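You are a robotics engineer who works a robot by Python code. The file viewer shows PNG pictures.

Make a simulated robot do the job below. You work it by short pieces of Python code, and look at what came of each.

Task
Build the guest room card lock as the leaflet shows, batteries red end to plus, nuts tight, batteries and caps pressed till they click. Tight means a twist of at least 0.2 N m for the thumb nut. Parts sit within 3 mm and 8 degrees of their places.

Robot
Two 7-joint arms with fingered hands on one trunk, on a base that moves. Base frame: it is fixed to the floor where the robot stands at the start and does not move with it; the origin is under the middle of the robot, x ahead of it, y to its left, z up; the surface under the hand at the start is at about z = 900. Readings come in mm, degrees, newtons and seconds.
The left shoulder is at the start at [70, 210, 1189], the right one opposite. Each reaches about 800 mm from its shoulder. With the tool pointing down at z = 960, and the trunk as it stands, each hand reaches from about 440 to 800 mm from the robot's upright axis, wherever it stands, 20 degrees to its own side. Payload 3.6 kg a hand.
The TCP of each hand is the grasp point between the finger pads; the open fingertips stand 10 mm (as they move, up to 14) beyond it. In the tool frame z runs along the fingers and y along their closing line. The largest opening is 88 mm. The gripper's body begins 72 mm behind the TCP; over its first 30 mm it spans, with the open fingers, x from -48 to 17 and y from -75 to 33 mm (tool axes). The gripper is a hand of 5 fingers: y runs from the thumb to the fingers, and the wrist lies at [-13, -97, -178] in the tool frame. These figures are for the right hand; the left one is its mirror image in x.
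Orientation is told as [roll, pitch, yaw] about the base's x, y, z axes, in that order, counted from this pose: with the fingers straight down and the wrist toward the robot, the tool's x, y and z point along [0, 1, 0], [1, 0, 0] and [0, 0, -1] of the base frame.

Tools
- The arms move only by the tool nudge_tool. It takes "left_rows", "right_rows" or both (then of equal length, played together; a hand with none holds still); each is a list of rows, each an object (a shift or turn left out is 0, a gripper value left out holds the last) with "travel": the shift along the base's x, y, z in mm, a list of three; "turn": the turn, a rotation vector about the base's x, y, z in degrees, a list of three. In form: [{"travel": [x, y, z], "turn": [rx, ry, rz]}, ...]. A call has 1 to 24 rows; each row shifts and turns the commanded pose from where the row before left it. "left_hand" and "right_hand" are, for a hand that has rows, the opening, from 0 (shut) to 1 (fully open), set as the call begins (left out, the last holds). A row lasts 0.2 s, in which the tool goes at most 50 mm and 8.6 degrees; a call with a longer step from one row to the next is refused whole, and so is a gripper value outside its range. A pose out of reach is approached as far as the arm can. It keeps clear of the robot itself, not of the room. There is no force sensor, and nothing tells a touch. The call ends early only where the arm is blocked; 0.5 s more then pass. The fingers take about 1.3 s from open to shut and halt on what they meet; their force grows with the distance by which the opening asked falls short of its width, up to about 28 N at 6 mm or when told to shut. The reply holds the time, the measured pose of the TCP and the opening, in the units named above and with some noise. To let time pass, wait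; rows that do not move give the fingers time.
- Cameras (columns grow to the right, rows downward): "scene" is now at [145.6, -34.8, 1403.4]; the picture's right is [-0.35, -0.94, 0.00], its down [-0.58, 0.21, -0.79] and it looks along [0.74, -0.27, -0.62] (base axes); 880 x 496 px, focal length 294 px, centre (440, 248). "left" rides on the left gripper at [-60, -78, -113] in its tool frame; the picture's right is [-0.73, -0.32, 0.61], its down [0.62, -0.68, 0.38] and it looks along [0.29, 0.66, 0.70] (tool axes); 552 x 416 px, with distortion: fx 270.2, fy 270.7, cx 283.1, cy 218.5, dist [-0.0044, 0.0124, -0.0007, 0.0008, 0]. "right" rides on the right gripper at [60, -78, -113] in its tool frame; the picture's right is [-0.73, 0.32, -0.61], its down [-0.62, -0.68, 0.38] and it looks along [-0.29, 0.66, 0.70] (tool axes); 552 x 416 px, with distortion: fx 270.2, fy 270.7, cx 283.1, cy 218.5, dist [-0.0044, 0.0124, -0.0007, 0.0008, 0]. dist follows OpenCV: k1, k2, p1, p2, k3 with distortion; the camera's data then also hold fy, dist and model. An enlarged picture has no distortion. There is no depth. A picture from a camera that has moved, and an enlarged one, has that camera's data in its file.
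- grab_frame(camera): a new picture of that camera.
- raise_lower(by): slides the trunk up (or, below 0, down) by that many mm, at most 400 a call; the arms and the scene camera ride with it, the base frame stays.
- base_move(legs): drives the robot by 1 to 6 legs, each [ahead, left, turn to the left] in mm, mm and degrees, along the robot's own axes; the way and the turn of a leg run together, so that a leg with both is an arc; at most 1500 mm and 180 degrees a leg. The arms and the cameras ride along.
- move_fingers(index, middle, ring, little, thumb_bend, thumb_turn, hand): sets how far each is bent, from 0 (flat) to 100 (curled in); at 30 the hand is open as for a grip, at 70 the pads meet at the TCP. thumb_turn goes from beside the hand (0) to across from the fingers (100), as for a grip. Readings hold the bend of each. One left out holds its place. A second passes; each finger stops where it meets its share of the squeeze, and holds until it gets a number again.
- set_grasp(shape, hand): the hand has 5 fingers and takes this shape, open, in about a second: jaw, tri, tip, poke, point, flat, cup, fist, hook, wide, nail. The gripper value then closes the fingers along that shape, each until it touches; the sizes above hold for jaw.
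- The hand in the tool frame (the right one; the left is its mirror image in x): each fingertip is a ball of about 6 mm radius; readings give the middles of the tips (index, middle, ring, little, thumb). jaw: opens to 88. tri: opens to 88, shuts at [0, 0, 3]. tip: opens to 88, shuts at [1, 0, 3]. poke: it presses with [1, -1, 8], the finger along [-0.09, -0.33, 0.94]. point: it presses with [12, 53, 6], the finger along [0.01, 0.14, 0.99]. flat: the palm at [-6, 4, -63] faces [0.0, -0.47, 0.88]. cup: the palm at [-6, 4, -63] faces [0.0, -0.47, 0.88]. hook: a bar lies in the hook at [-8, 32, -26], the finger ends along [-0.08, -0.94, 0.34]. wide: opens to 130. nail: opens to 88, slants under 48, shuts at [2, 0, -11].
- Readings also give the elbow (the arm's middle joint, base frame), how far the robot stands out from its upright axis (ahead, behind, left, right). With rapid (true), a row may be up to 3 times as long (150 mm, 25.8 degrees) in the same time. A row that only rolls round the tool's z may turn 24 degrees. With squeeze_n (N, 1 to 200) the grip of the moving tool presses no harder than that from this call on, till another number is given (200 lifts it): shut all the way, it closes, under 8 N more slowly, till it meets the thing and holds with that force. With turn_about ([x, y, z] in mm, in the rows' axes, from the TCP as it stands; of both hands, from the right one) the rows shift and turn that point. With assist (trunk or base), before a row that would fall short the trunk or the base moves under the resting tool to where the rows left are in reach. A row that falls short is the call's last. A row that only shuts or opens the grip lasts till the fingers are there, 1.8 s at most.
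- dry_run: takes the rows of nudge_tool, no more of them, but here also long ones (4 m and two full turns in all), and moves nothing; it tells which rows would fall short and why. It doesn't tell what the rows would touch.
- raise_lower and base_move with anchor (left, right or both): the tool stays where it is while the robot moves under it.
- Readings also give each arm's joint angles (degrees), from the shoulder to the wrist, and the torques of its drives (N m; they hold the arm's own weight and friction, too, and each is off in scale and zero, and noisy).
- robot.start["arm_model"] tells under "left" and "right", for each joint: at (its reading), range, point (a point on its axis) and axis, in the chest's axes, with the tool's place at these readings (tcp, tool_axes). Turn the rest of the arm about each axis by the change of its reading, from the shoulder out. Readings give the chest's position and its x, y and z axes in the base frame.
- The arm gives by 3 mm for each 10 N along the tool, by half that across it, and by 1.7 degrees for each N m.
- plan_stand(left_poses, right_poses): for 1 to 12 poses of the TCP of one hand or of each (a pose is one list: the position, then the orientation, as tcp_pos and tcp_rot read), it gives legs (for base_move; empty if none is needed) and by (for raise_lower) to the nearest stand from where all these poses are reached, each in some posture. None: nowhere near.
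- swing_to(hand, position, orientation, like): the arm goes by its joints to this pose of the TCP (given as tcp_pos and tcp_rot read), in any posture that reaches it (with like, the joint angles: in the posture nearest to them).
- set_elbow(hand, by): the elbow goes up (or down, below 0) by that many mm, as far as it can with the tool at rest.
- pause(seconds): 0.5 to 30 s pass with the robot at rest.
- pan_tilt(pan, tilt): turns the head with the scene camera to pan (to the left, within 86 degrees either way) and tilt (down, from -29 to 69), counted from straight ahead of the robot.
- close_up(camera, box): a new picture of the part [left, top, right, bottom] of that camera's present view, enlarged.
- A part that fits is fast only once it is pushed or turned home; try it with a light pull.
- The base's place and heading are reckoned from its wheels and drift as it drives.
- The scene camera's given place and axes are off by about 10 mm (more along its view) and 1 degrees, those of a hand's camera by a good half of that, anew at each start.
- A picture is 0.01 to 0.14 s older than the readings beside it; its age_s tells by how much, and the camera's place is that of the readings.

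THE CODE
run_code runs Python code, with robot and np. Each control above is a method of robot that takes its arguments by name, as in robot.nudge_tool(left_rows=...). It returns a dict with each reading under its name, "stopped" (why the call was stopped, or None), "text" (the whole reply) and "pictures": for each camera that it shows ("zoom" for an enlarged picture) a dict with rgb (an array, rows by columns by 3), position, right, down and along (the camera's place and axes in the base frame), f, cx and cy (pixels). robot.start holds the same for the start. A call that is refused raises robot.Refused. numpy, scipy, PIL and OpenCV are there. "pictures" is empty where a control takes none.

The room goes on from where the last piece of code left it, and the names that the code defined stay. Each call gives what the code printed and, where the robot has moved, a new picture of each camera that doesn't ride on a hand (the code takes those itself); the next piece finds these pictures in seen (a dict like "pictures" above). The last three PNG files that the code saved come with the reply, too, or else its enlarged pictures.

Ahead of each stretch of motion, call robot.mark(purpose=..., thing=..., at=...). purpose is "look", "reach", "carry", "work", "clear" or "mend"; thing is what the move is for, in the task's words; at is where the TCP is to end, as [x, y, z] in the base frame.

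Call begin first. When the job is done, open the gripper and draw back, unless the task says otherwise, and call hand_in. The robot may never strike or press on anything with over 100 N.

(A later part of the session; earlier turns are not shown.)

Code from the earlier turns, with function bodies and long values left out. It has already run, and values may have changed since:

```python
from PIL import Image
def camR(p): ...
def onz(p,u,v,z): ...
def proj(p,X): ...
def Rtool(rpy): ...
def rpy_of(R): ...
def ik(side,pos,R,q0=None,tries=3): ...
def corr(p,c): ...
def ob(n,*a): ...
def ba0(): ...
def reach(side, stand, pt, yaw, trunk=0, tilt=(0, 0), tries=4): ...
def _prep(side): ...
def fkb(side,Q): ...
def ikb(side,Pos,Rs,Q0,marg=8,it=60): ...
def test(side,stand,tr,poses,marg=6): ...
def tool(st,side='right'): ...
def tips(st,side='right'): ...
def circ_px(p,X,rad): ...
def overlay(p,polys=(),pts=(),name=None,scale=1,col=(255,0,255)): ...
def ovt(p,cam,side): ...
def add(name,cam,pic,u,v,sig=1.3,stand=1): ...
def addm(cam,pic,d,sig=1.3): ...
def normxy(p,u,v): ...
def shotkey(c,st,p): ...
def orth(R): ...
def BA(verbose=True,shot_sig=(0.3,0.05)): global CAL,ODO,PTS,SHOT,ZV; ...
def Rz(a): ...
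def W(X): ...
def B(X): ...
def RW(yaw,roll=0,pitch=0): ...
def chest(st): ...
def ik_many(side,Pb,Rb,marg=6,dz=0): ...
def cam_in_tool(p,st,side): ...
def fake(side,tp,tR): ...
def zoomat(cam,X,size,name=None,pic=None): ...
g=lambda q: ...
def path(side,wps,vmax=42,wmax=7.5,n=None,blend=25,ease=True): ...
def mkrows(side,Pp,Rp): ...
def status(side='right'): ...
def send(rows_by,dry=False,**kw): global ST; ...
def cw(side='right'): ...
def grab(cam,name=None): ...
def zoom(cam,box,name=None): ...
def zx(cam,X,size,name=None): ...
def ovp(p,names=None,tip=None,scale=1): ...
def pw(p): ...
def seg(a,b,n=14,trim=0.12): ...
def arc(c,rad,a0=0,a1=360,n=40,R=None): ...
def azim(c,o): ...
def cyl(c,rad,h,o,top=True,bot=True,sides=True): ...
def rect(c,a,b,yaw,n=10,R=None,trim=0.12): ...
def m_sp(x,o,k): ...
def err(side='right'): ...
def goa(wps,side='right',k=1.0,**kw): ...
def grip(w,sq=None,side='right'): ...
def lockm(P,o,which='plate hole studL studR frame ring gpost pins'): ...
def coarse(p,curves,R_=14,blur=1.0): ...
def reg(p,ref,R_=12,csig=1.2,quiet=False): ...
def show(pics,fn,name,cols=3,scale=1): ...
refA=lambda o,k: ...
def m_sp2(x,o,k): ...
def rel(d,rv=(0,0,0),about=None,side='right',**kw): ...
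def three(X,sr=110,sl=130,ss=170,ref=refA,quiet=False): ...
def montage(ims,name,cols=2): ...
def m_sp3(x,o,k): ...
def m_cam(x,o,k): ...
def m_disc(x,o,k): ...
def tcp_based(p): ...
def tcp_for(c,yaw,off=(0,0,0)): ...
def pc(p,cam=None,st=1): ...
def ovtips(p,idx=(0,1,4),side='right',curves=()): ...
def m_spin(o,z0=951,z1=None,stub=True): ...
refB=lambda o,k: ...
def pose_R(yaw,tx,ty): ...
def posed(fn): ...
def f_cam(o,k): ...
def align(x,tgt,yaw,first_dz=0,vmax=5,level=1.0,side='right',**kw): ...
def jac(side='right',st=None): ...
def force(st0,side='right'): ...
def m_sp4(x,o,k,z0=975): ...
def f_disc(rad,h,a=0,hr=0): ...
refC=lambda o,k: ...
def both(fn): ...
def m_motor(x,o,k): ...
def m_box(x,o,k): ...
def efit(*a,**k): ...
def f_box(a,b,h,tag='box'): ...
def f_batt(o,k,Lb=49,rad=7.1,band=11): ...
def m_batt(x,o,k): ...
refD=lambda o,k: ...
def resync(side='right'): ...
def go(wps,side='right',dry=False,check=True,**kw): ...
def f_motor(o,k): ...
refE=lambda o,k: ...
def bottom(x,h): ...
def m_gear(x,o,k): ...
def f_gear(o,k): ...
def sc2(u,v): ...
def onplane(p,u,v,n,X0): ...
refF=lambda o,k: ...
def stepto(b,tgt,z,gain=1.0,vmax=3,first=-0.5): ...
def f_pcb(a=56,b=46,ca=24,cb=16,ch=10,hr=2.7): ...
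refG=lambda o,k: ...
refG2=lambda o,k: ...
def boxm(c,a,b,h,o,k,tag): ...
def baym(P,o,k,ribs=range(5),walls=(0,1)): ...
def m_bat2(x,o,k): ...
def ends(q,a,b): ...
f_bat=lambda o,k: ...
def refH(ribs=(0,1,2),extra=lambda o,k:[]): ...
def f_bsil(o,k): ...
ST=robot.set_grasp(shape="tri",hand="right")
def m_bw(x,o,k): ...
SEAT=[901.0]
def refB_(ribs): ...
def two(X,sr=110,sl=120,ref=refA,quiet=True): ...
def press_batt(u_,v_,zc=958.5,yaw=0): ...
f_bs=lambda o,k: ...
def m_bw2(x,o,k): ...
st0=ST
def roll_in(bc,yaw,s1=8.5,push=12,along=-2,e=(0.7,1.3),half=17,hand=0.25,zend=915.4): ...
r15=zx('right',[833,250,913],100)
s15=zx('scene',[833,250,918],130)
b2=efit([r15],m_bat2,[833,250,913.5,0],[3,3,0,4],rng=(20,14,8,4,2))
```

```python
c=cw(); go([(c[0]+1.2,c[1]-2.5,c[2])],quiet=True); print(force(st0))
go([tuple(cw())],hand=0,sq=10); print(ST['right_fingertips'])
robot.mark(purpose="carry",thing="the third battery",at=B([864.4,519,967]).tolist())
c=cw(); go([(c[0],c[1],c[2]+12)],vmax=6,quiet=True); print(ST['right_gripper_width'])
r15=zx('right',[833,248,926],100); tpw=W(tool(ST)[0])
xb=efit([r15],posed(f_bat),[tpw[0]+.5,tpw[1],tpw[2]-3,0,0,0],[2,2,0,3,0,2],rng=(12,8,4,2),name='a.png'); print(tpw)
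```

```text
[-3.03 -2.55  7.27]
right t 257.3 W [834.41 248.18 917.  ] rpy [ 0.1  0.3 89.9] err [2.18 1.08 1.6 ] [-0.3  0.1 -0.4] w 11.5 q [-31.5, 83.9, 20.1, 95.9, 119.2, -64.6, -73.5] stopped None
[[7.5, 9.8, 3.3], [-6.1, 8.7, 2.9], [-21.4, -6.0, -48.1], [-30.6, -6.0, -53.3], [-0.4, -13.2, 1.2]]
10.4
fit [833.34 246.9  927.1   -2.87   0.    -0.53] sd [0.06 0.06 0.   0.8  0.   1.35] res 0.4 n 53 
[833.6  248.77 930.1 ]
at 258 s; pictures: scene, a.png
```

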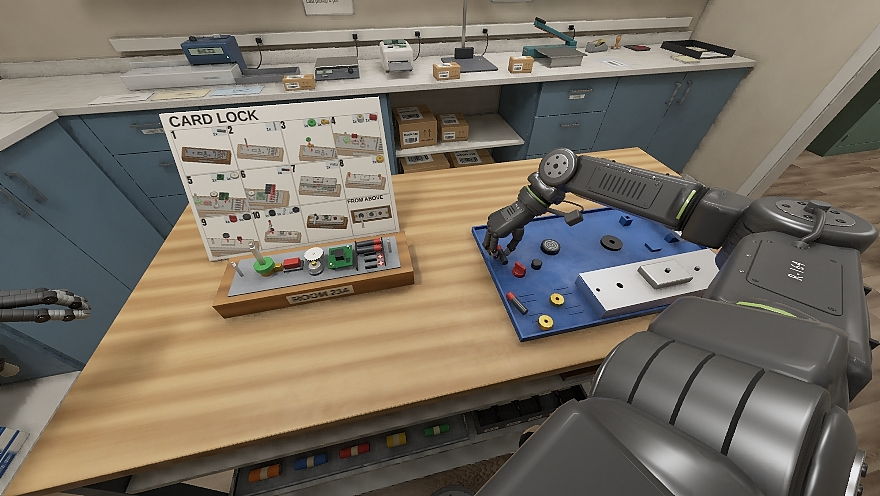

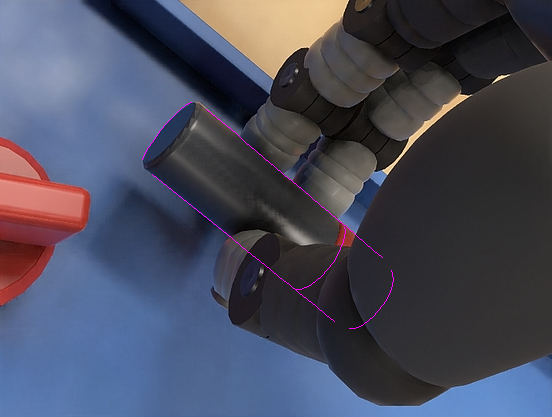

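```python
c=cw(); u_=864.45; RP=RW(1.5,0,-12)
def carry_b(u_,y0,RP,du=0):
    c=cw()
    cands=[[(c[0],c[1],955,y0),(850,330,1005,RW(y0*0.62,0,-4)),(u_+du,490,1015,RP),(u_+du,518,998,RP),(u_+du,518,975,RP)],
           [(c[0],c[1],955,y0),(860,420,1010,RW(y0*0.75,0,0)),(u_+du,518,1012,RW(25,0,-6)),(u_+du,518,998,RP),(u_+du,518,975,RP)]]
    for wp in cands:
        if go(wp+[(u_+du,518,963,RP)],dry=True,vmax=42): return wp
wp=carry_b(u_,90,RP,1.2)
go(wp,vmax=42)
G=two([868,525,964],120,130,ref=refB_((0,)),quiet=False)
tpw=W(tool(ST)[0])
xb=efit(G,posed(f_bat),[tpw[0]-1.3,tpw[1]-.5,tpw[2]-3,-90,0,0],[2,2,2,3,3,0],rng=(12,6,3,2,1.5),name='a.png',cols=3)
```

```text
16 rows: every row is in reach
right t 262.9 W [865.99 519.25 977.  ] rpy [  0.2 -11.9   1.2] err [0.34 1.25 2.  ] [ 0.19  0.11 -0.26] w 10.5 q [-61.1, 142.4, 43.6, 120.5, 44.9, -70.7, 119.7] stopped None
right reg shift [-0.21  0.05  2.13] vs cam reading [-0.21  0.05  2.13]
left reg shift [ 0.86  0.11 -1.76] vs cam reading [ 0.86  0.11 -1.76]
fit [864.62 518.72 974.98 -87.86   2.41   0.  ] sd [0.09 0.09 0.07 0.24 0.21 0.  ] res 0.35 n 126
at 263 s; pictures: scene, a.png
```

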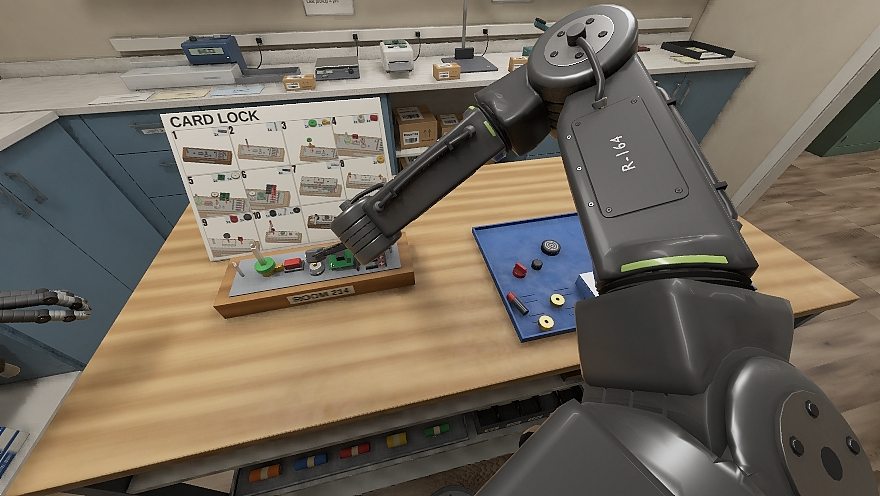

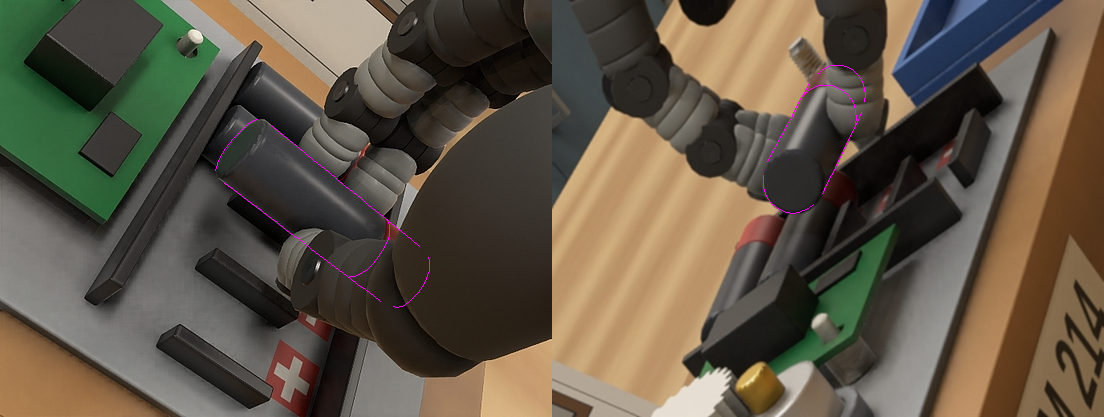

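```python
st0=ST
xe=align(xb,[864.45,519.7,967.3],-89.9,first_dz=-20,vmax=3,level=0.5); print(force(st0))
G=two([868,525,962],ref=refB_((0,)))
xb=efit(G,posed(f_bat),xe,[2,2,2,3,3,0],rng=(8,4,2,1.5),name='a.png',cols=3)
```

```text
right t 264.1 W [866.81 517.94 970.2 ] rpy [ -1.  -11.9  -0.3] err [ 1.31 -1.03  2.89] [0.23 0.02 0.03] w 10.5 q [-62.5, 144.3, 43.6, 119.2, 45.7, -72.5, 121.0] stopped None
[-0.43  0.02  0.96]
fit [865.42 519.07 967.26 -88.92   1.71   0.  ] sd [0.11 0.08 0.08 0.29 0.24 0.  ] res 0.46 n 121
at 264 s; pictures: scene, a.png
```

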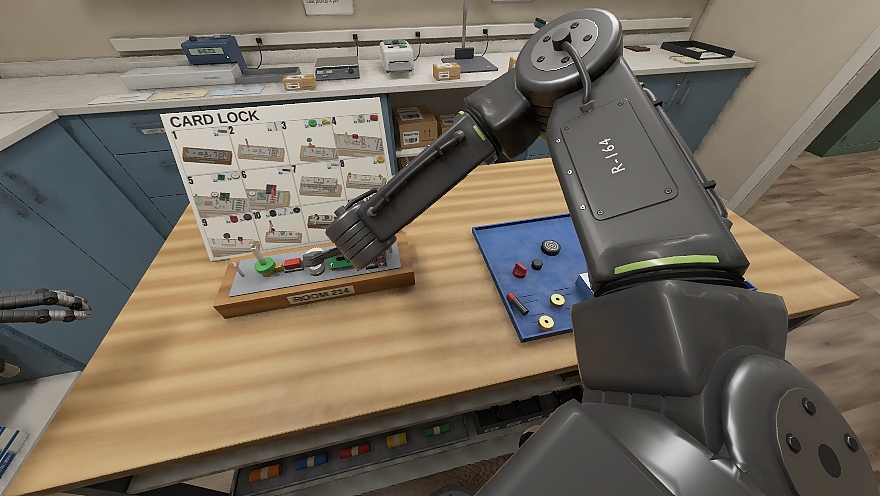

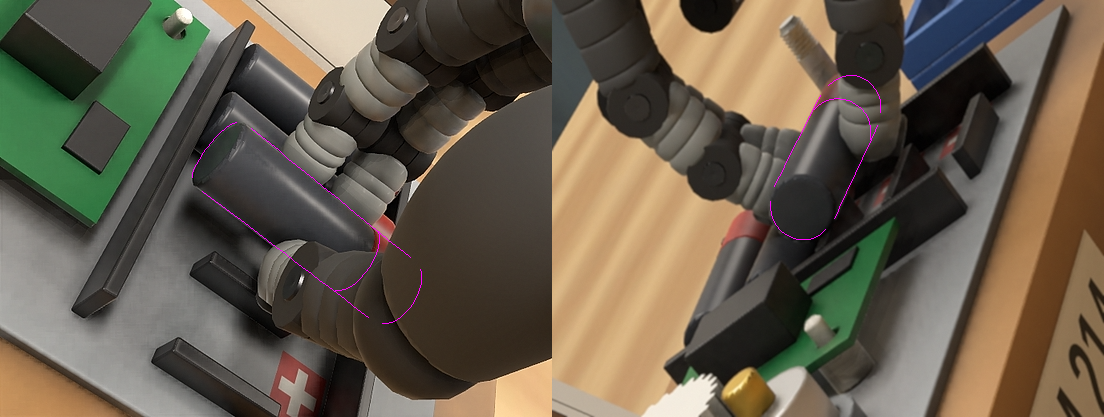

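```python
st0=ST
xe=align(xb,[864.55,519.55,963.9],-89.5,first_dz=-1,vmax=2,level=0); print(force(st0))
c=cw(); go([tuple(c)],hand=0.22); print(force(st0))
G=two([868,525,960],ref=refB_((0,)))
xb=efit(G,posed(f_bat),[864.5,519.5,962.3,-90,0,0],[2,2,2,3,3,0],rng=(12,8,4,2,1.5),name='a.png',cols=3)
```

```text
right t 264.9 W [865.63 520.08 967.1 ] rpy [ -1.2 -11.9  -0.9] err [1.01 0.65 3.15] [ 0.03  0.01 -0.03] w 11.4 q [-63.1, 144.9, 43.8, 119.0, 45.8, -73.0, 121.7] stopped None
[-0.37 -0.79  0.16]
right t 266.2 W [865.21 520.06 967.5 ] rpy [ -1.2 -12.   -0.9] err [0.6  0.63 3.55] [ 0.03 -0.09 -0.03] w 17.5 q [-63.0, 144.9, 43.8, 119.0, 45.8, -73.0, 121.7] stopped None
[-0.97  0.44  0.89]
fit [864.11 519.14 962.26 -89.87   2.92   0.  ] sd [0.08 0.07 0.06 0.22 0.19 0.  ] res 0.27 n 126
at 266 s; pictures: scene, a.png
```

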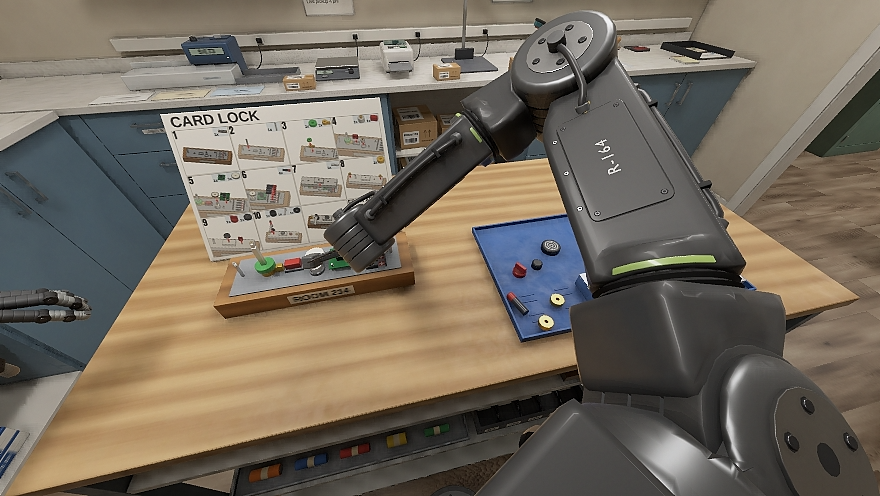

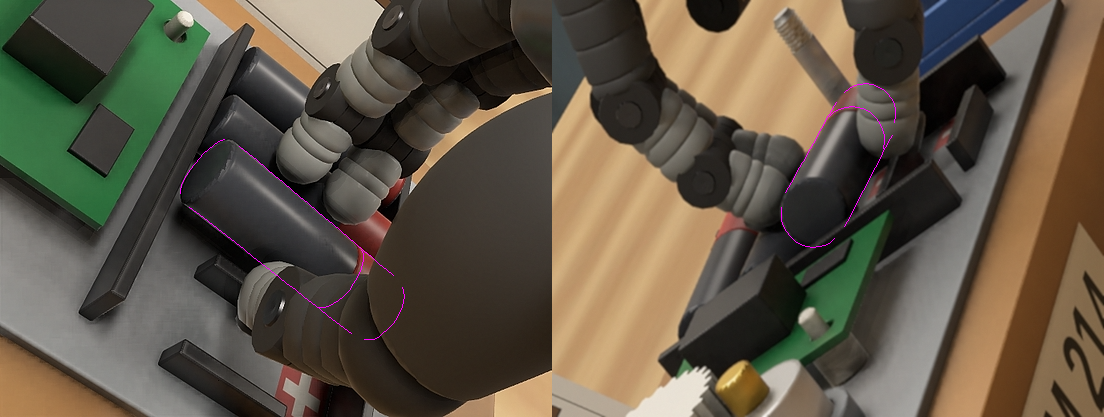

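```python
st0=press_batt(864.0,519.4,zc=956.8)
robot.mark(purpose="clear",thing="the third battery",at=B([864,519,1003]).tolist())
c=cw(); go([(c[0],c[1],1003)],vmax=14)
G=three([870,522,958],110,110,130,ref=refB_((0,)),quiet=True)
xb=efit(G,posed(f_bs),[864.45,520,955.5,-90,0,0],[2,2,2,3,4,0],rng=(8,4,2,1.5),name='a.png',cols=3)
```

```text
[[6.2, 4.0, 1.1], [-8.1, 2.3, 1.7], [-20.5, -5.5, -48.2], [-29.6, -7.2, -54.3], [1.2, -3.2, 0.2]]
right t 271.8 W [866.44 519.81 967.6 ] rpy [ 0.1 -0.3 -0.3] err [ 2.44  0.41 10.8 ] [ 0.1 -0.3 -0.3] w 3.4 q [-61.9, 142.1, 45.4, 113.2, 59.5, -63.7, 109.0] stopped None
F [ 3.92 -6.54 26.72] [[6.5, 6.5, 3.6], [-6.8, 6.7, 3.3], [-19.7, -5.8, -46.8], [-30.7, -6.9, -52.2], [0.4, -8.6, 3.0]]
right t 273.4 W [ 864.61  519.98 1005.8 ] rpy [ 0.3  0.2 -0.1] err [0.61 0.58 2.8 ] [ 0.3  0.2 -0.1] w 2.0 q [-56.3, 140.9, 46.8, 114.4, 66.0, -65.4, 104.4] stopped None
fit [864.03 520.73 955.73 -89.15   0.32   0.  ] sd [0.05 0.04 0.05 0.23 0.25 0.  ] res 0.24 n 136
at 273 s; pictures: scene, a.png
```

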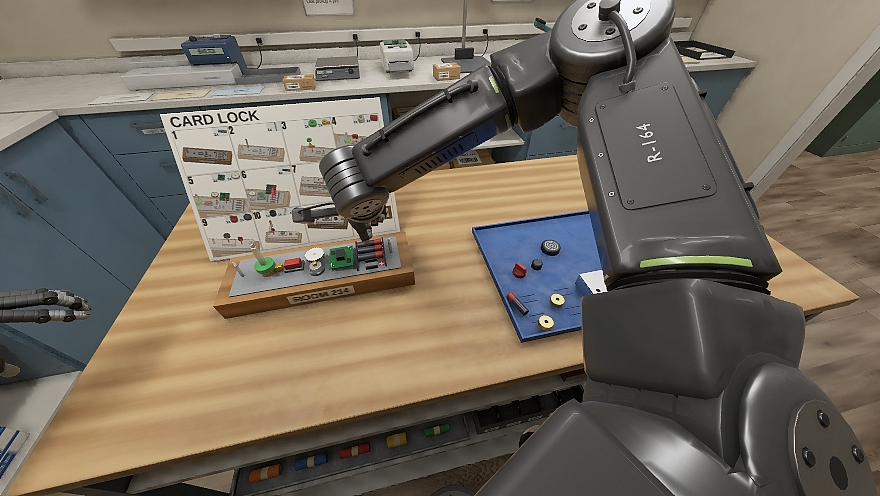

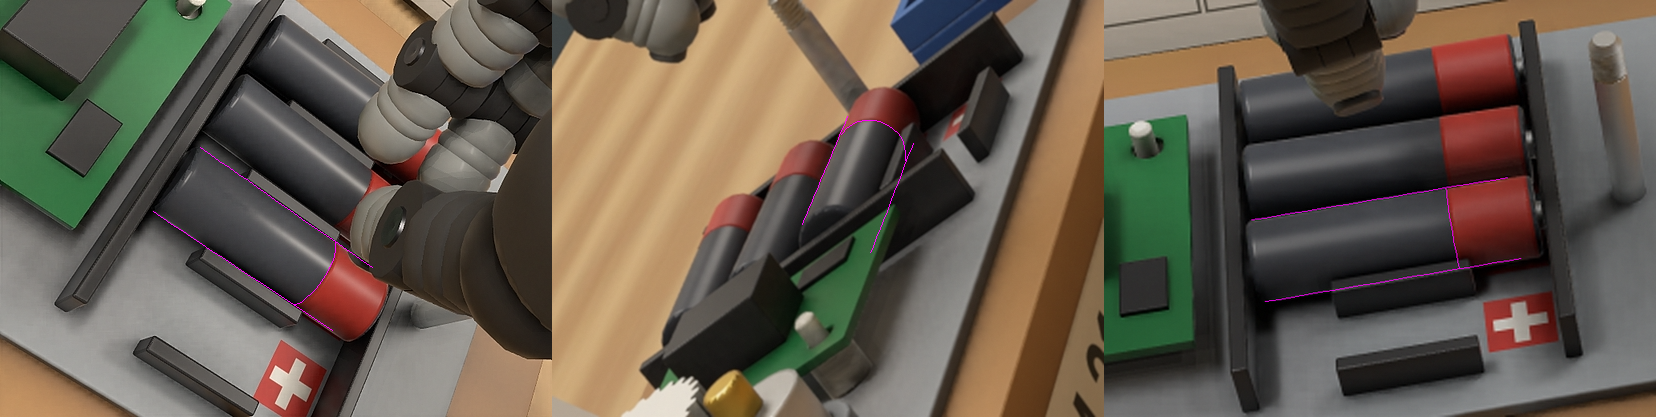

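```python
SEAT.append(864.1)
robot.mark(purpose="reach",thing="the fourth battery",at=B([717,252,917]).tolist())
cands=[[(850,460,1008,15),(760,300,985,85),(717,252,945,106)],[(860,400,1008,50),(770,290,985,95),(717,252,945,106)]]
for wp in cands:
    if go(wp+[(717,252,916,106)],dry=True,vmax=45): break
go(wp,vmax=45,hand=0.25)
r15=zx('right',[715,262,913],100); s15=zx('scene',[715,258,918],130)
def m_bw2(x,o,k): return m_bat2(x[:4],o,k)+[seg([x[0]-50,x[4]+.65,916.2],[x[0]+50,x[4]-.65,916.2],30,0),seg([x[0]-50,x[4]+x[5]+.65,916.2],[x[0]+50,x[4]+x[5]-.65,916.2],30,0)]
xx=efit([r15],m_bw2,[715.5,260.5,913.5,16,277,3.75],[2,2,0,3,2,0],rng=(16,12,8,4,2))
x2=efit([s15],m_bw2,[715.5,260.5,913.5,16,277,3.75],[2,2,0,3,2,0],rng=(16,12,8,4,2))
montage([ovtips(r15,curves=m_bw2(xx,pw(r15)['position'],0)),ovtips(s15,curves=m_bw2(x2,pw(s15)['position'],0))],'a.png')
```

```text
17 rows: every row is in reach
right t 278.1 W [717.48 252.79 947.4 ] rpy [  0.1   0.2 105.5] err [0.48 0.79 2.4 ] [-0.22  0.04 -0.49] w 20.2 q [-56.3, 67.2, 53.9, 119.0, 112.2, -80.7, -73.8] stopped None
fit [716.67 260.09 913.5   17.49 277.03   3.75] sd [0.05 0.05 0.   0.19 0.04 0.  ] res 0.22 n 104 
fit [717.23 259.2  913.5   17.18 276.37   3.75] sd [0.05 0.03 0.   0.15 0.03 0.  ] res 0.26 n 118
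at 278 s; pictures: scene, a.png
```

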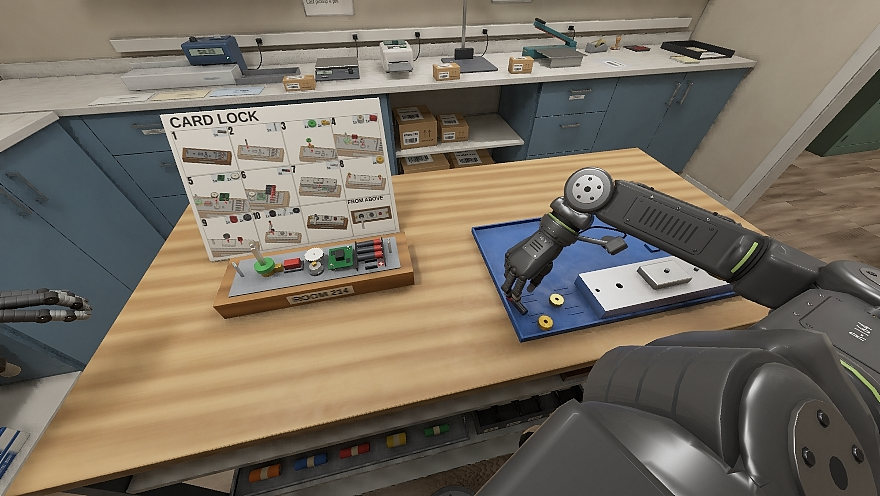

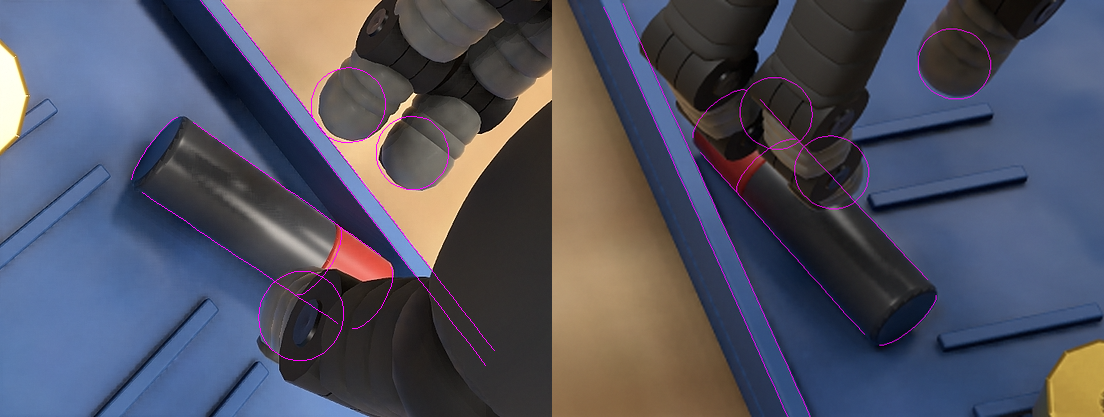

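```python
q=pw(r15); Rt=Rtool([0,0,107.4]); bc=np.array([716.7,260.0,0])
for uv in [(208,300),(217,309),(256,364),(266,371),(100,166),(108,174)]:
    X=onz(q,*uv,907.8); print(X,(Rt.T@(X-bc))[:2])
print(W(tips(ST)[[0,1,4]]),ST['right_fingertips'])
```

```text
[719.37 245.37 907.8 ] [  1.82 -14.76]
[721.63 245.59 907.8 ] [ -0.4  -15.22]
[733.4  244.68 907.8 ] [-11.35 -19.61]
[735.61 245.28 907.8 ] [-13.64 -19.7 ]
[689.59 245.75 907.8 ] [30.13 -5.49]
[691.52 245.94 907.8 ] [28.23 -5.89]
[[705.85 266.68 944.56]
 [719.18 271.   944.63]
 [722.26 236.67 944.16]] [[7.5, 16.5, 2.8], [-6.5, 17.1, 2.7], [-19.7, -5.8, -46.8], [-30.7, -6.9, -52.2], [-0.3, -16.8, 3.3]]
at 278 s; pictures: none, as the robot has not moved
```

```python
st0=ST
roll_in((716.7,260.0),107.6,s1=8.5,push=10,along=2.0,e=(0.7,0.8),zend=915.7); print(force(st0))
r15=zx('right',[719,250,913],100); s15=zx('scene',[719,250,918],130)
b1=efit([r15],m_bat2,[719.7,250.5,913.5,17],[3,3,0,4],rng=(20,14,8,4,2)); print(W(tips(ST)[[0,1,4]]))
montage([ovtips(r15,curves=m_bat2(b1,pw(r15)['position'],0)),ovtips(s15)],'a.png')
```

```text
right t 281.7 W [717.46 247.76 918.3 ] rpy [  0.2   0.  107.3] err [ 0.25 -1.01  2.6 ] [-0.06  0.19 -0.29] w 20.0 q [-56.1, 67.8, 48.3, 116.4, 111.0, -77.9, -78.9] stopped None
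[ 1.59 -0.51  2.44]
fit [719.07 250.68 913.5   16.55] sd [0.05 0.07 0.   0.26] res 0.33 n 53 
[[705.28 262.61 914.33]
 [719.27 264.77 915.18]
 [722.74 231.81 915.  ]]
at 282 s; pictures: scene, a.png
```

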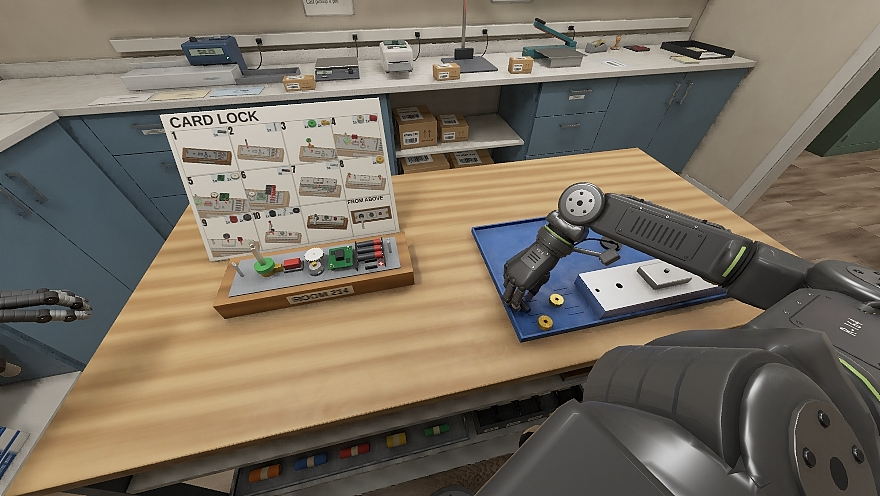

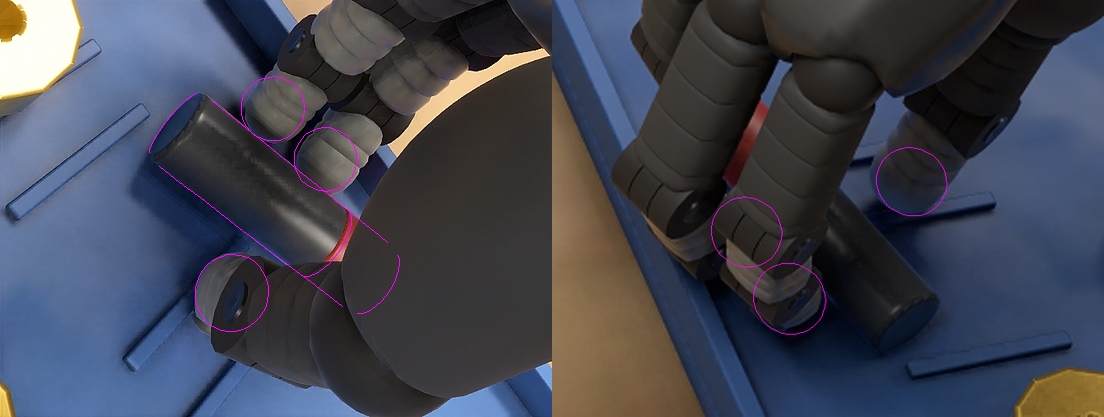

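```python
c=cw(); go([(c[0]+0.7,c[1]+1.8,c[2]-0.2)],hand=0,sq=10,hold=4); print(ST['right_fingertips'])
robot.mark(purpose="carry",thing="the fourth battery",at=B([846.1,519,967]).tolist())
c=cw(); go([(c[0],c[1],c[2]+12)],vmax=6,quiet=True); print(ST['right_gripper_width'])
r15=zx('right',[719,250,926],100); tpw=W(tool(ST)[0])
xb=efit([r15],posed(f_bat),[tpw[0]+.8,tpw[1]+.5,tpw[2]-3,17,0,0],[2,2,0,3,0,2],rng=(12,8,4,2),name='a.png'); print(Rtool([0,0,107.3]).T@(xb[:3]-tpw))
wp=carry_b(846.15,107,RW(0.3,0,-12),0)
```

```text
right t 283.2 W [718.09 250.47 917.7 ] rpy [  0.2   0.  107.3] err [ 0.19 -0.11  2.2 ] [-0.06  0.19 -0.29] w 8.8 q [-56.0, 68.1, 48.0, 116.5, 111.0, -77.5, -78.6] stopped None
[[8.1, 10.2, 3.0], [-7.0, 10.8, 3.8], [-20.8, -6.5, -52.1], [-30.3, -6.8, -57.5], [0.7, -11.8, 1.6]]
8.6
fit [719.29 248.83 926.3   15.01   0.     0.15] sd [0.05 0.07 0.   0.88 0.   1.36] res 0.32 n 51 
[-1.06 -1.62  3.  ]
19 rows: every row is in reach
at 284 s; pictures: scene, a.png
```

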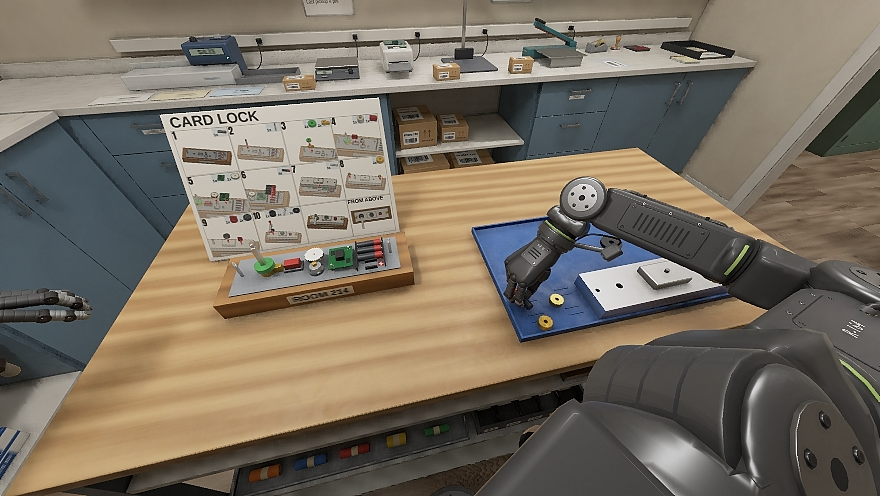

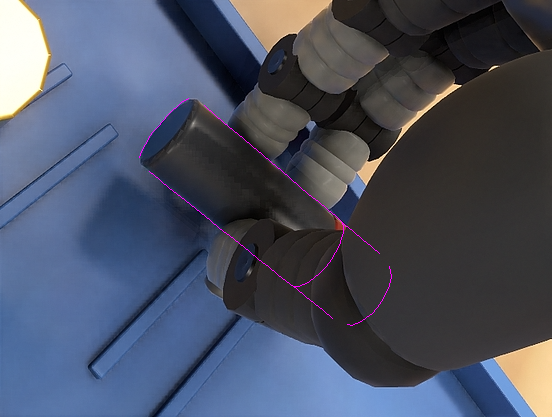

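```python
wp=[w_ if i<3 else (w_[0]+0.5,w_[1]+1.5)+tuple(w_[2:]) for i,w_ in enumerate(wp)]
go(wp,vmax=42)
G=two([850,525,964],120,130,ref=refB_(()),quiet=False)
tpw=W(tool(ST)[0])
xb=efit(G,posed(f_bat),[tpw[0]-1,tpw[1]-1.3,tpw[2]-3,-90,0,0],[2,2,2,3,3,0],rng=(12,6,3,2,1.5),name='a.png',cols=3)
```

```text
right t 289.0 W [845.55 520.71 976.6 ] rpy [  0.1 -11.7   0.3] err [-1.09  1.21  1.6 ] [0.1  0.3  0.02] w 8.2 q [-58.5, 146.1, 40.7, 123.8, 46.4, -71.9, 125.7] stopped None
right reg shift [0.06 0.95 1.15] vs cam reading [0.06 0.95 1.15]
left reg shift [ 0.17 -1.52 -1.14] vs cam reading [ 0.17 -1.52 -1.14]
fit [844.93 520.16 972.68 -95.65   0.78   0.  ] sd [0.09 0.08 0.06 0.29 0.2  0.  ] res 0.3 n 126
at 289 s; pictures: scene, a.png
```

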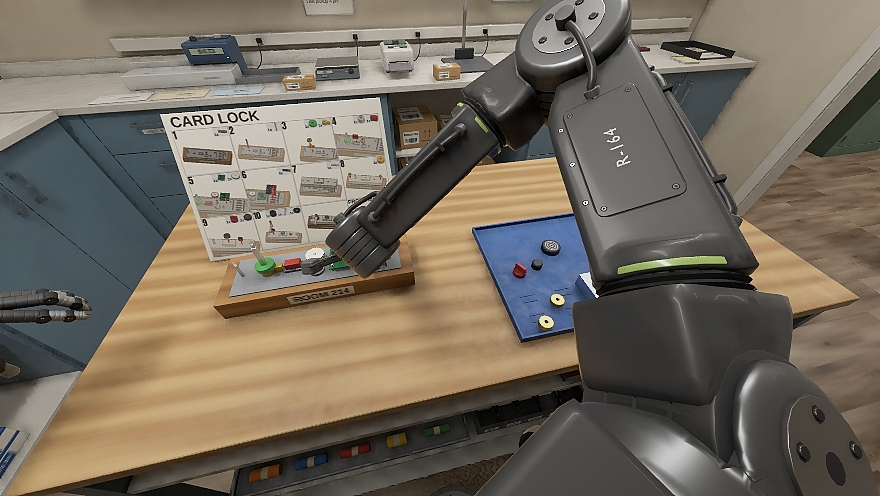

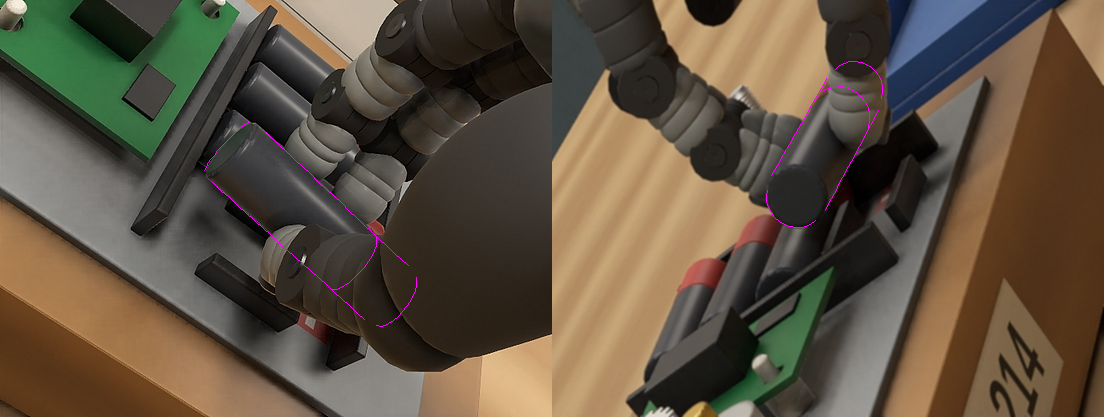

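```python
st0=ST
xe=align(xb,[846.15,519.7,967.3],-90.2,first_dz=-20,vmax=3,level=0); print(force(st0))
G=two([850,525,962],ref=refB_(()))
xb=efit(G,posed(f_bat),xe,[2,2,2,3,3,0],rng=(8,4,2,1.5),name='a.png',cols=3)
```

```text
right t 289.8 W [846.6  520.71 971.6 ] rpy [  0.4 -11.8   5.2] err [-1.21  1.62  1.99] [ 0.37  0.31 -0.47] w 8.7 q [-58.4, 143.9, 39.1, 124.6, 41.7, -67.9, 123.3] stopped None
[-0.67 -0.6   2.39]
fit [846.94 518.81 967.59 -89.47   1.27   0.  ] sd [0.08 0.07 0.06 0.22 0.18 0.  ] res 0.3 n 128
at 290 s; pictures: scene, a.png
```

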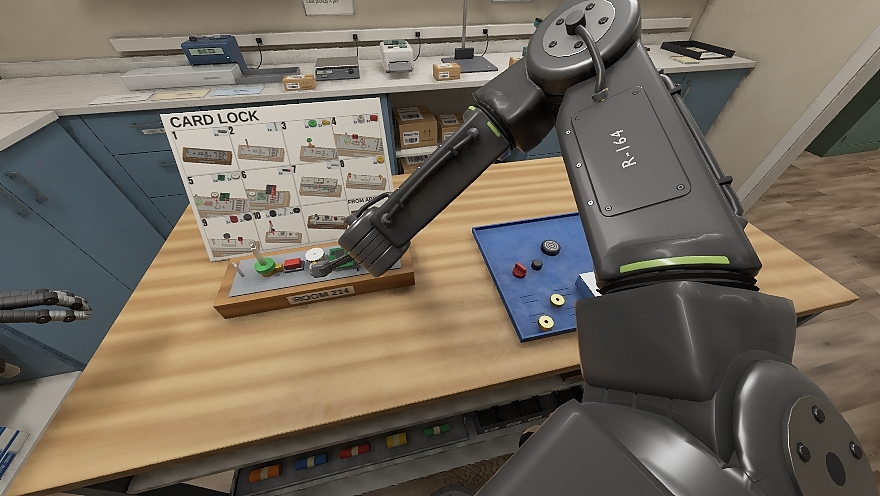

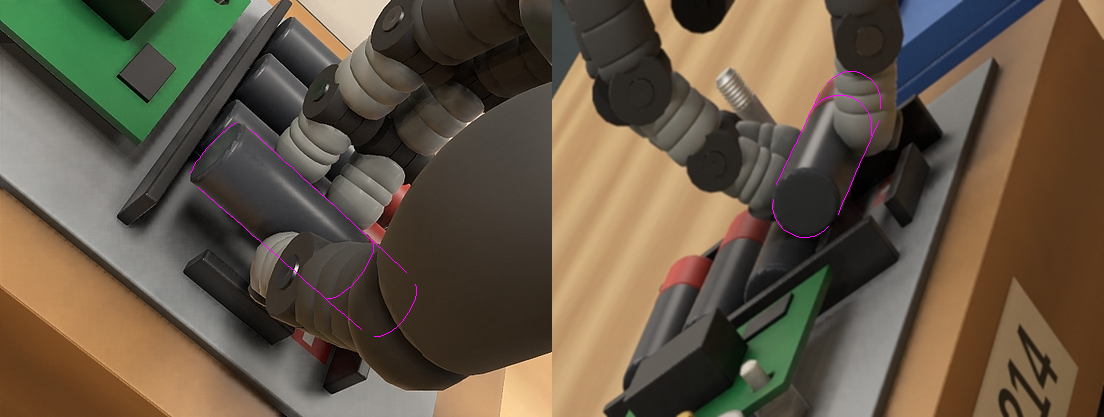

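```python
st0=ST
xe=align(xb,[846.3,519.5,963.9],-89.8,first_dz=-1,vmax=2,level=0); print(force(st0))
c=cw(); go([tuple(c)],hand=0.22); print(force(st0))
G=two([850,525,960],ref=refB_(()))
xb=efit(G,posed(f_bat),[846.2,519.5,962.3,-90,1,0],[2,2,2,3,3,0],rng=(12,8,4,2,1.5),name='a.png',cols=3)
```

```text
right t 290.9 W [848.65 519.15 967.4 ] rpy [  0.5 -11.8   5.2] err [ 1.47 -0.64  1.48] [ 0.47  0.31 -0.12] w 8.5 q [-58.9, 143.9, 39.0, 124.5, 41.2, -67.9, 123.6] stopped None
[-1.79 -0.51  1.07]
right t 292.1 W [848.87 519.11 967.4 ] rpy [  0.4 -11.8   5.2] err [ 1.69 -0.68  1.48] [ 0.37  0.3  -0.14] w 18.4 q [-59.0, 143.9, 39.0, 124.4, 41.1, -67.8, 123.6] stopped None
[ 0.21 -0.01 -0.66]
fit [846.44 520.05 962.74 -87.88   2.25   0.  ] sd [0.07 0.08 0.06 0.18 0.16 0.  ] res 0.25 n 118
at 292 s; pictures: scene, a.png
```

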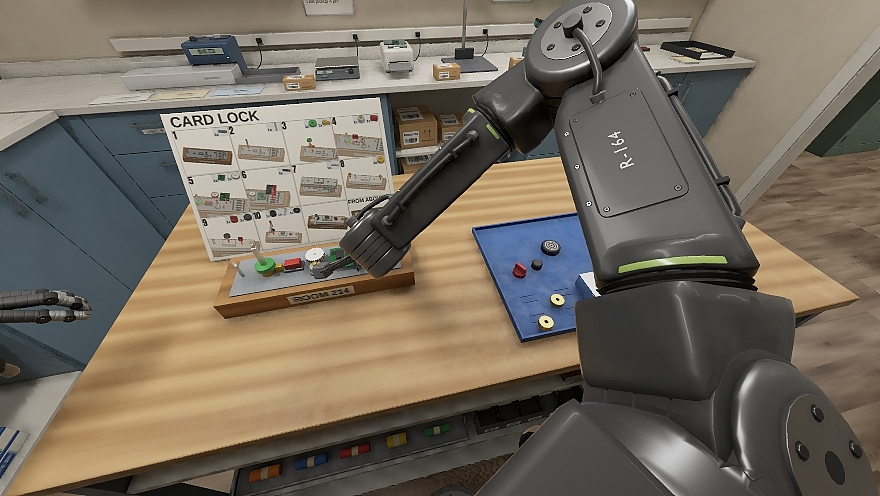

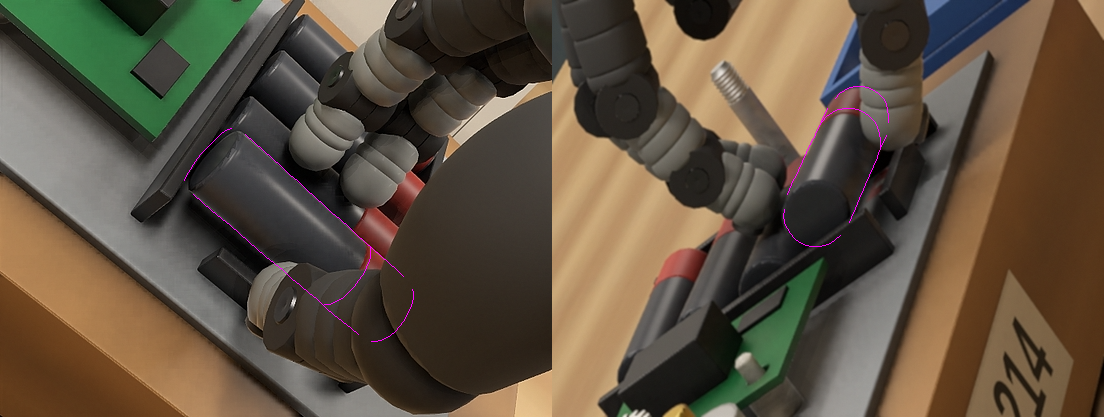

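```python
st0=press_batt(845.9,519.4,zc=957.0)
l17=zx('left',[865,495,985],130)
robot.mark(purpose="clear",thing="the fourth battery",at=B([846,519,1010]).tolist())
c=cw(); go([(c[0],c[1],1010)],vmax=14)
G=three([865,522,958],120,120,140,ref=refB_(()),quiet=True)
us=[846.15,864.1,882.5,901]
xx=efit(G,lambda x,o,k:[c_ for i in range(4) for c_ in (posed(f_bs)(np.r_[x[5*i:5*i+5],0],o,k) if k!=1 else posed(f_bs)(np.r_[x[5*i:5*i+5],0],o,k)[2:])],np.ravel([[u0,520.5,955.6,-90,0] for u0 in us]),[1,1,1,2,2]*4,rng=(5,3,2,1.5),quiet=True)
print(xx.reshape(4,5))
montage([overlay(G[0]),overlay(G[1]),overlay(G[2]),overlay(l17)],'a.png',2)
```

```text
[[7.2, 6.6, 3.5], [-7.2, 6.7, 3.7], [-20.4, -5.7, -46.4], [-29.7, -6.9, -51.6], [0.4, -7.2, 3.1]]
right t 297.4 W [845.2  520.49 965.5 ] rpy [ 0.4 -0.4 -0.4] err [-0.7   1.09  8.5 ] [ 0.4  -0.4  -0.39] w 4.5 q [-58.3, 144.7, 41.2, 117.2, 59.5, -62.4, 114.9] stopped None
F [ 0.82 -1.96 25.6 ] [[7.2, 6.7, 2.7], [-8.5, 7.6, 2.7], [-21.5, -6.0, -48.1], [-30.2, -6.6, -52.9], [-0.4, -6.9, 1.5]]
right t 299.1 W [ 846.97  519.16 1011.5 ] rpy [ 0.4  0.2 -0.4] err [ 1.07 -0.24  1.5 ] [ 0.4  0.2 -0.4] w 1.4 q [-51.6, 143.2, 42.7, 118.2, 67.5, -63.7, 108.7] stopped None
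[[845.82 520.8  955.72 -89.72   0.62]
 [864.24 520.75 955.7  -89.17   0.17]
 [882.52 520.9  955.91 -89.78   1.07]
 [900.86 520.76 955.64 -88.02   0.03]]
at 299 s; pictures: scene, a.png
```

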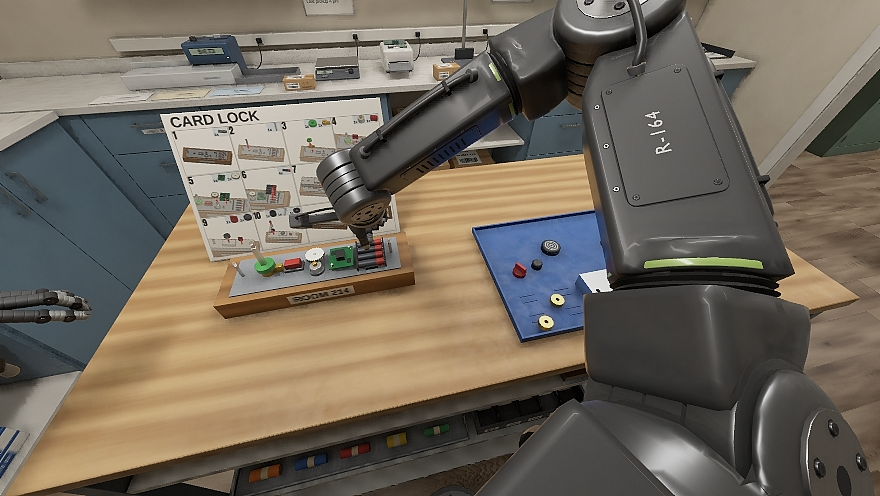

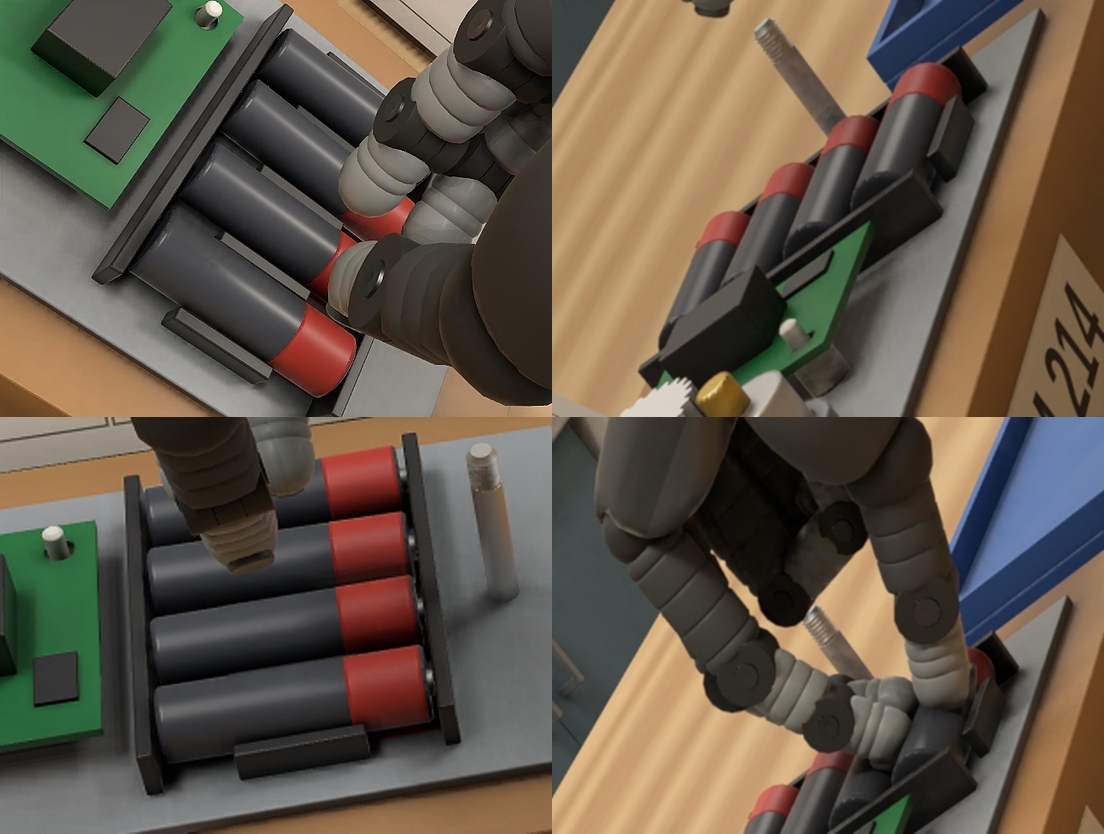

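```python
status()
```

```text
right t 299.1 W [ 846.97  519.16 1011.5 ] rpy [ 0.4  0.2 -0.4] err [ 1.07 -0.24  1.5 ] [ 0.4  0.2 -0.4] w 1.4 q [-51.6, 143.2, 42.7, 118.2, 67.5, -63.7, 108.7] stopped None
at 299 s; pictures: none, as the robot has not moved
```

```python
s=grab('scene'); Image.fromarray(s['rgb']).resize((1760,992),Image.BICUBIC).save('a.png')
```

```text
at 299 s; pictures: a.png
```

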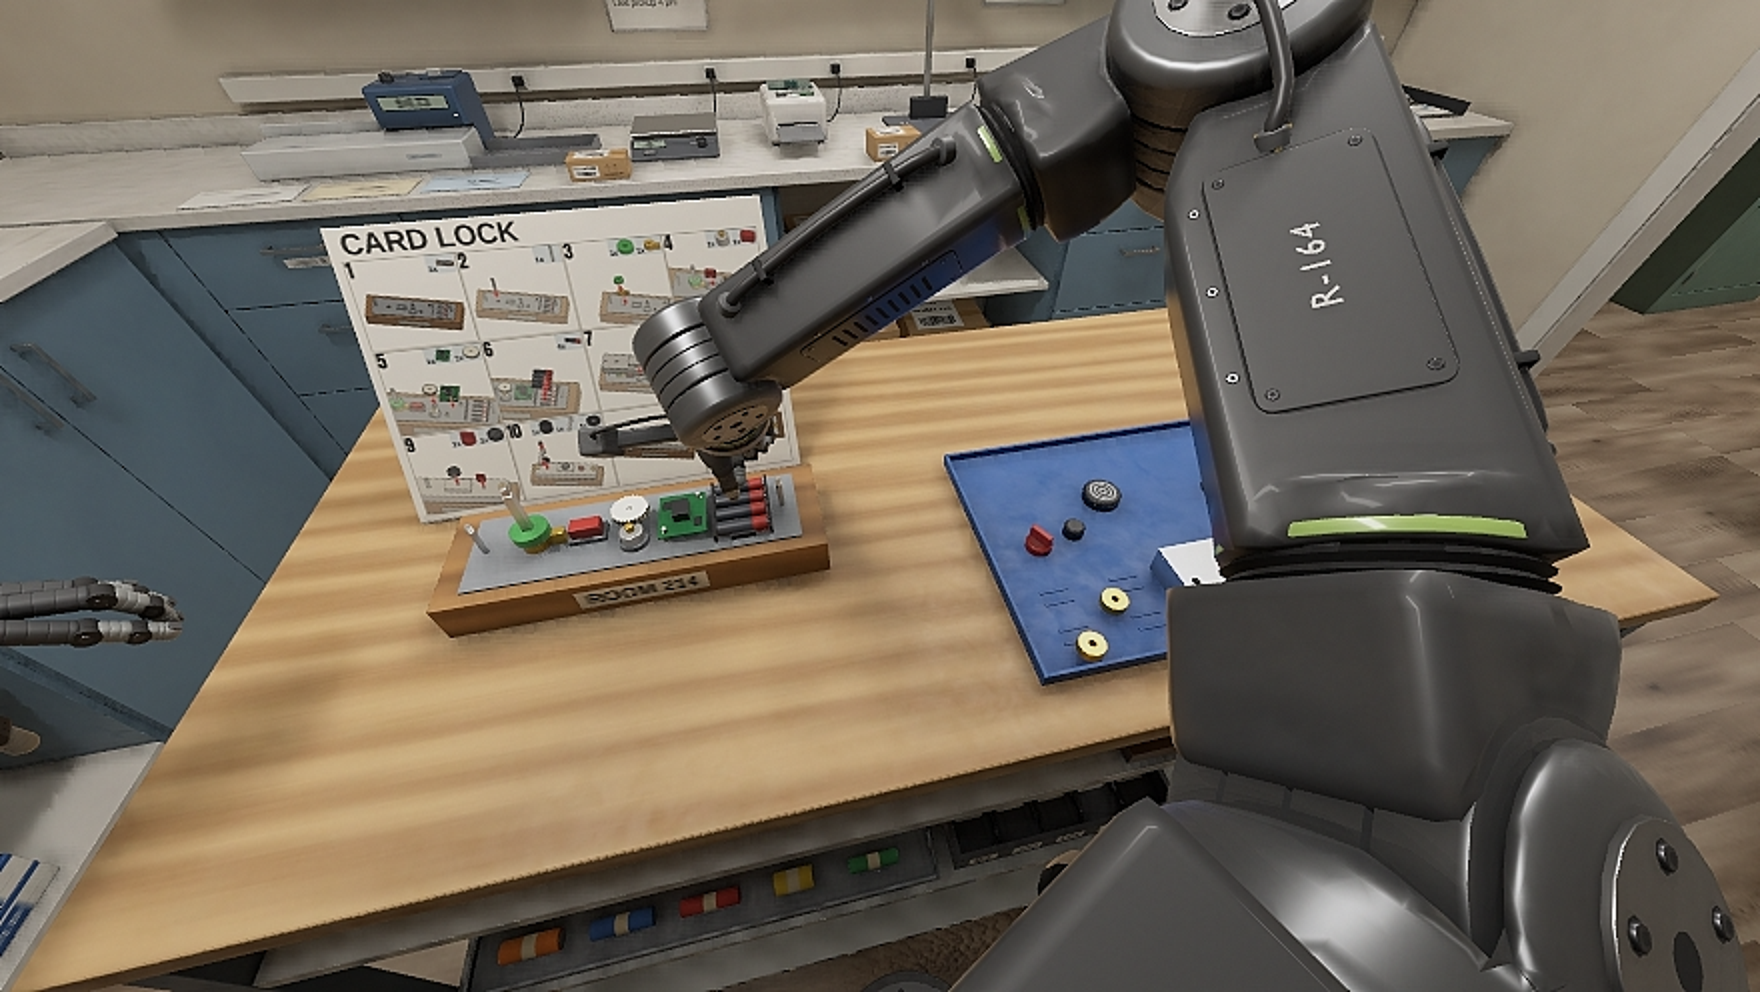

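```python
pics={k:v for k,v in globals().items() if isinstance(v,dict) and 'rgb' in v}
def covers(p,X):
    try:
        q=pw(p); c=(np.array(X)-q['position'])@camR(q)
        if c[2]<20: return None
        uv=proj(q,X); h,w=p['rgb'].shape[:2]
        if 0<uv[0]<w and 0<uv[1]<h: return round(q['f']/c[2],2)
    except Exception as e: return None
print('cover',[(k,covers(v,[697.5,-33.4,950])) for k,v in pics.items() if covers(v,[697.5,-33.4,950])])
print('leaflet',[(k,covers(v,[985,640,1000])) for k,v in pics.items() if covers(v,[985,640,1000])])
import os; print(sorted(os.listdir('.'))[:200])
```

```text
cover [('p', np.float64(0.45)), ('ps', np.float64(0.42)), ('zB', np.float64(3.35)), ('rC', np.float64(1.42)), ('zD', np.float64(2.17)), ('s', np.float64(0.52)), ('s2', np.float64(0.52)), ('s2B', np.float64(1.88))]
leaflet [('z1', np.float64(3.52)), ('z2', np.float64(3.52)), ('z3', np.float64(3.52)), ('p', np.float64(0.32)), ('ps', np.float64(0.34)), ('s', np.float64(0.47)), ('s1', np.float64(0.46)), ('r1A', np.float64(2.47)), ('s2', np.float64(0.47)), ('s2D', np.float64(1.97)), ('l3', np.float64(0.55)), ('l3A', np.float64(1.99)), ('l7', np.float64(2.47)), ('r8', np.float64(0.6)), ('l8', np.float64(3.04)), ('r8f', np.float64(1.69)), ('q8', np.float64(0.6)), ('r16', np.float64(1.7))]
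['.link', '.mark', '.new', '.shown', 'a.png', 'b.png', 'c.png', 'leaf.png', 'now.json', 'pics', 'printed.txt', 'tray.png']
at 299 s; pictures: none, as the robot has not moved
```

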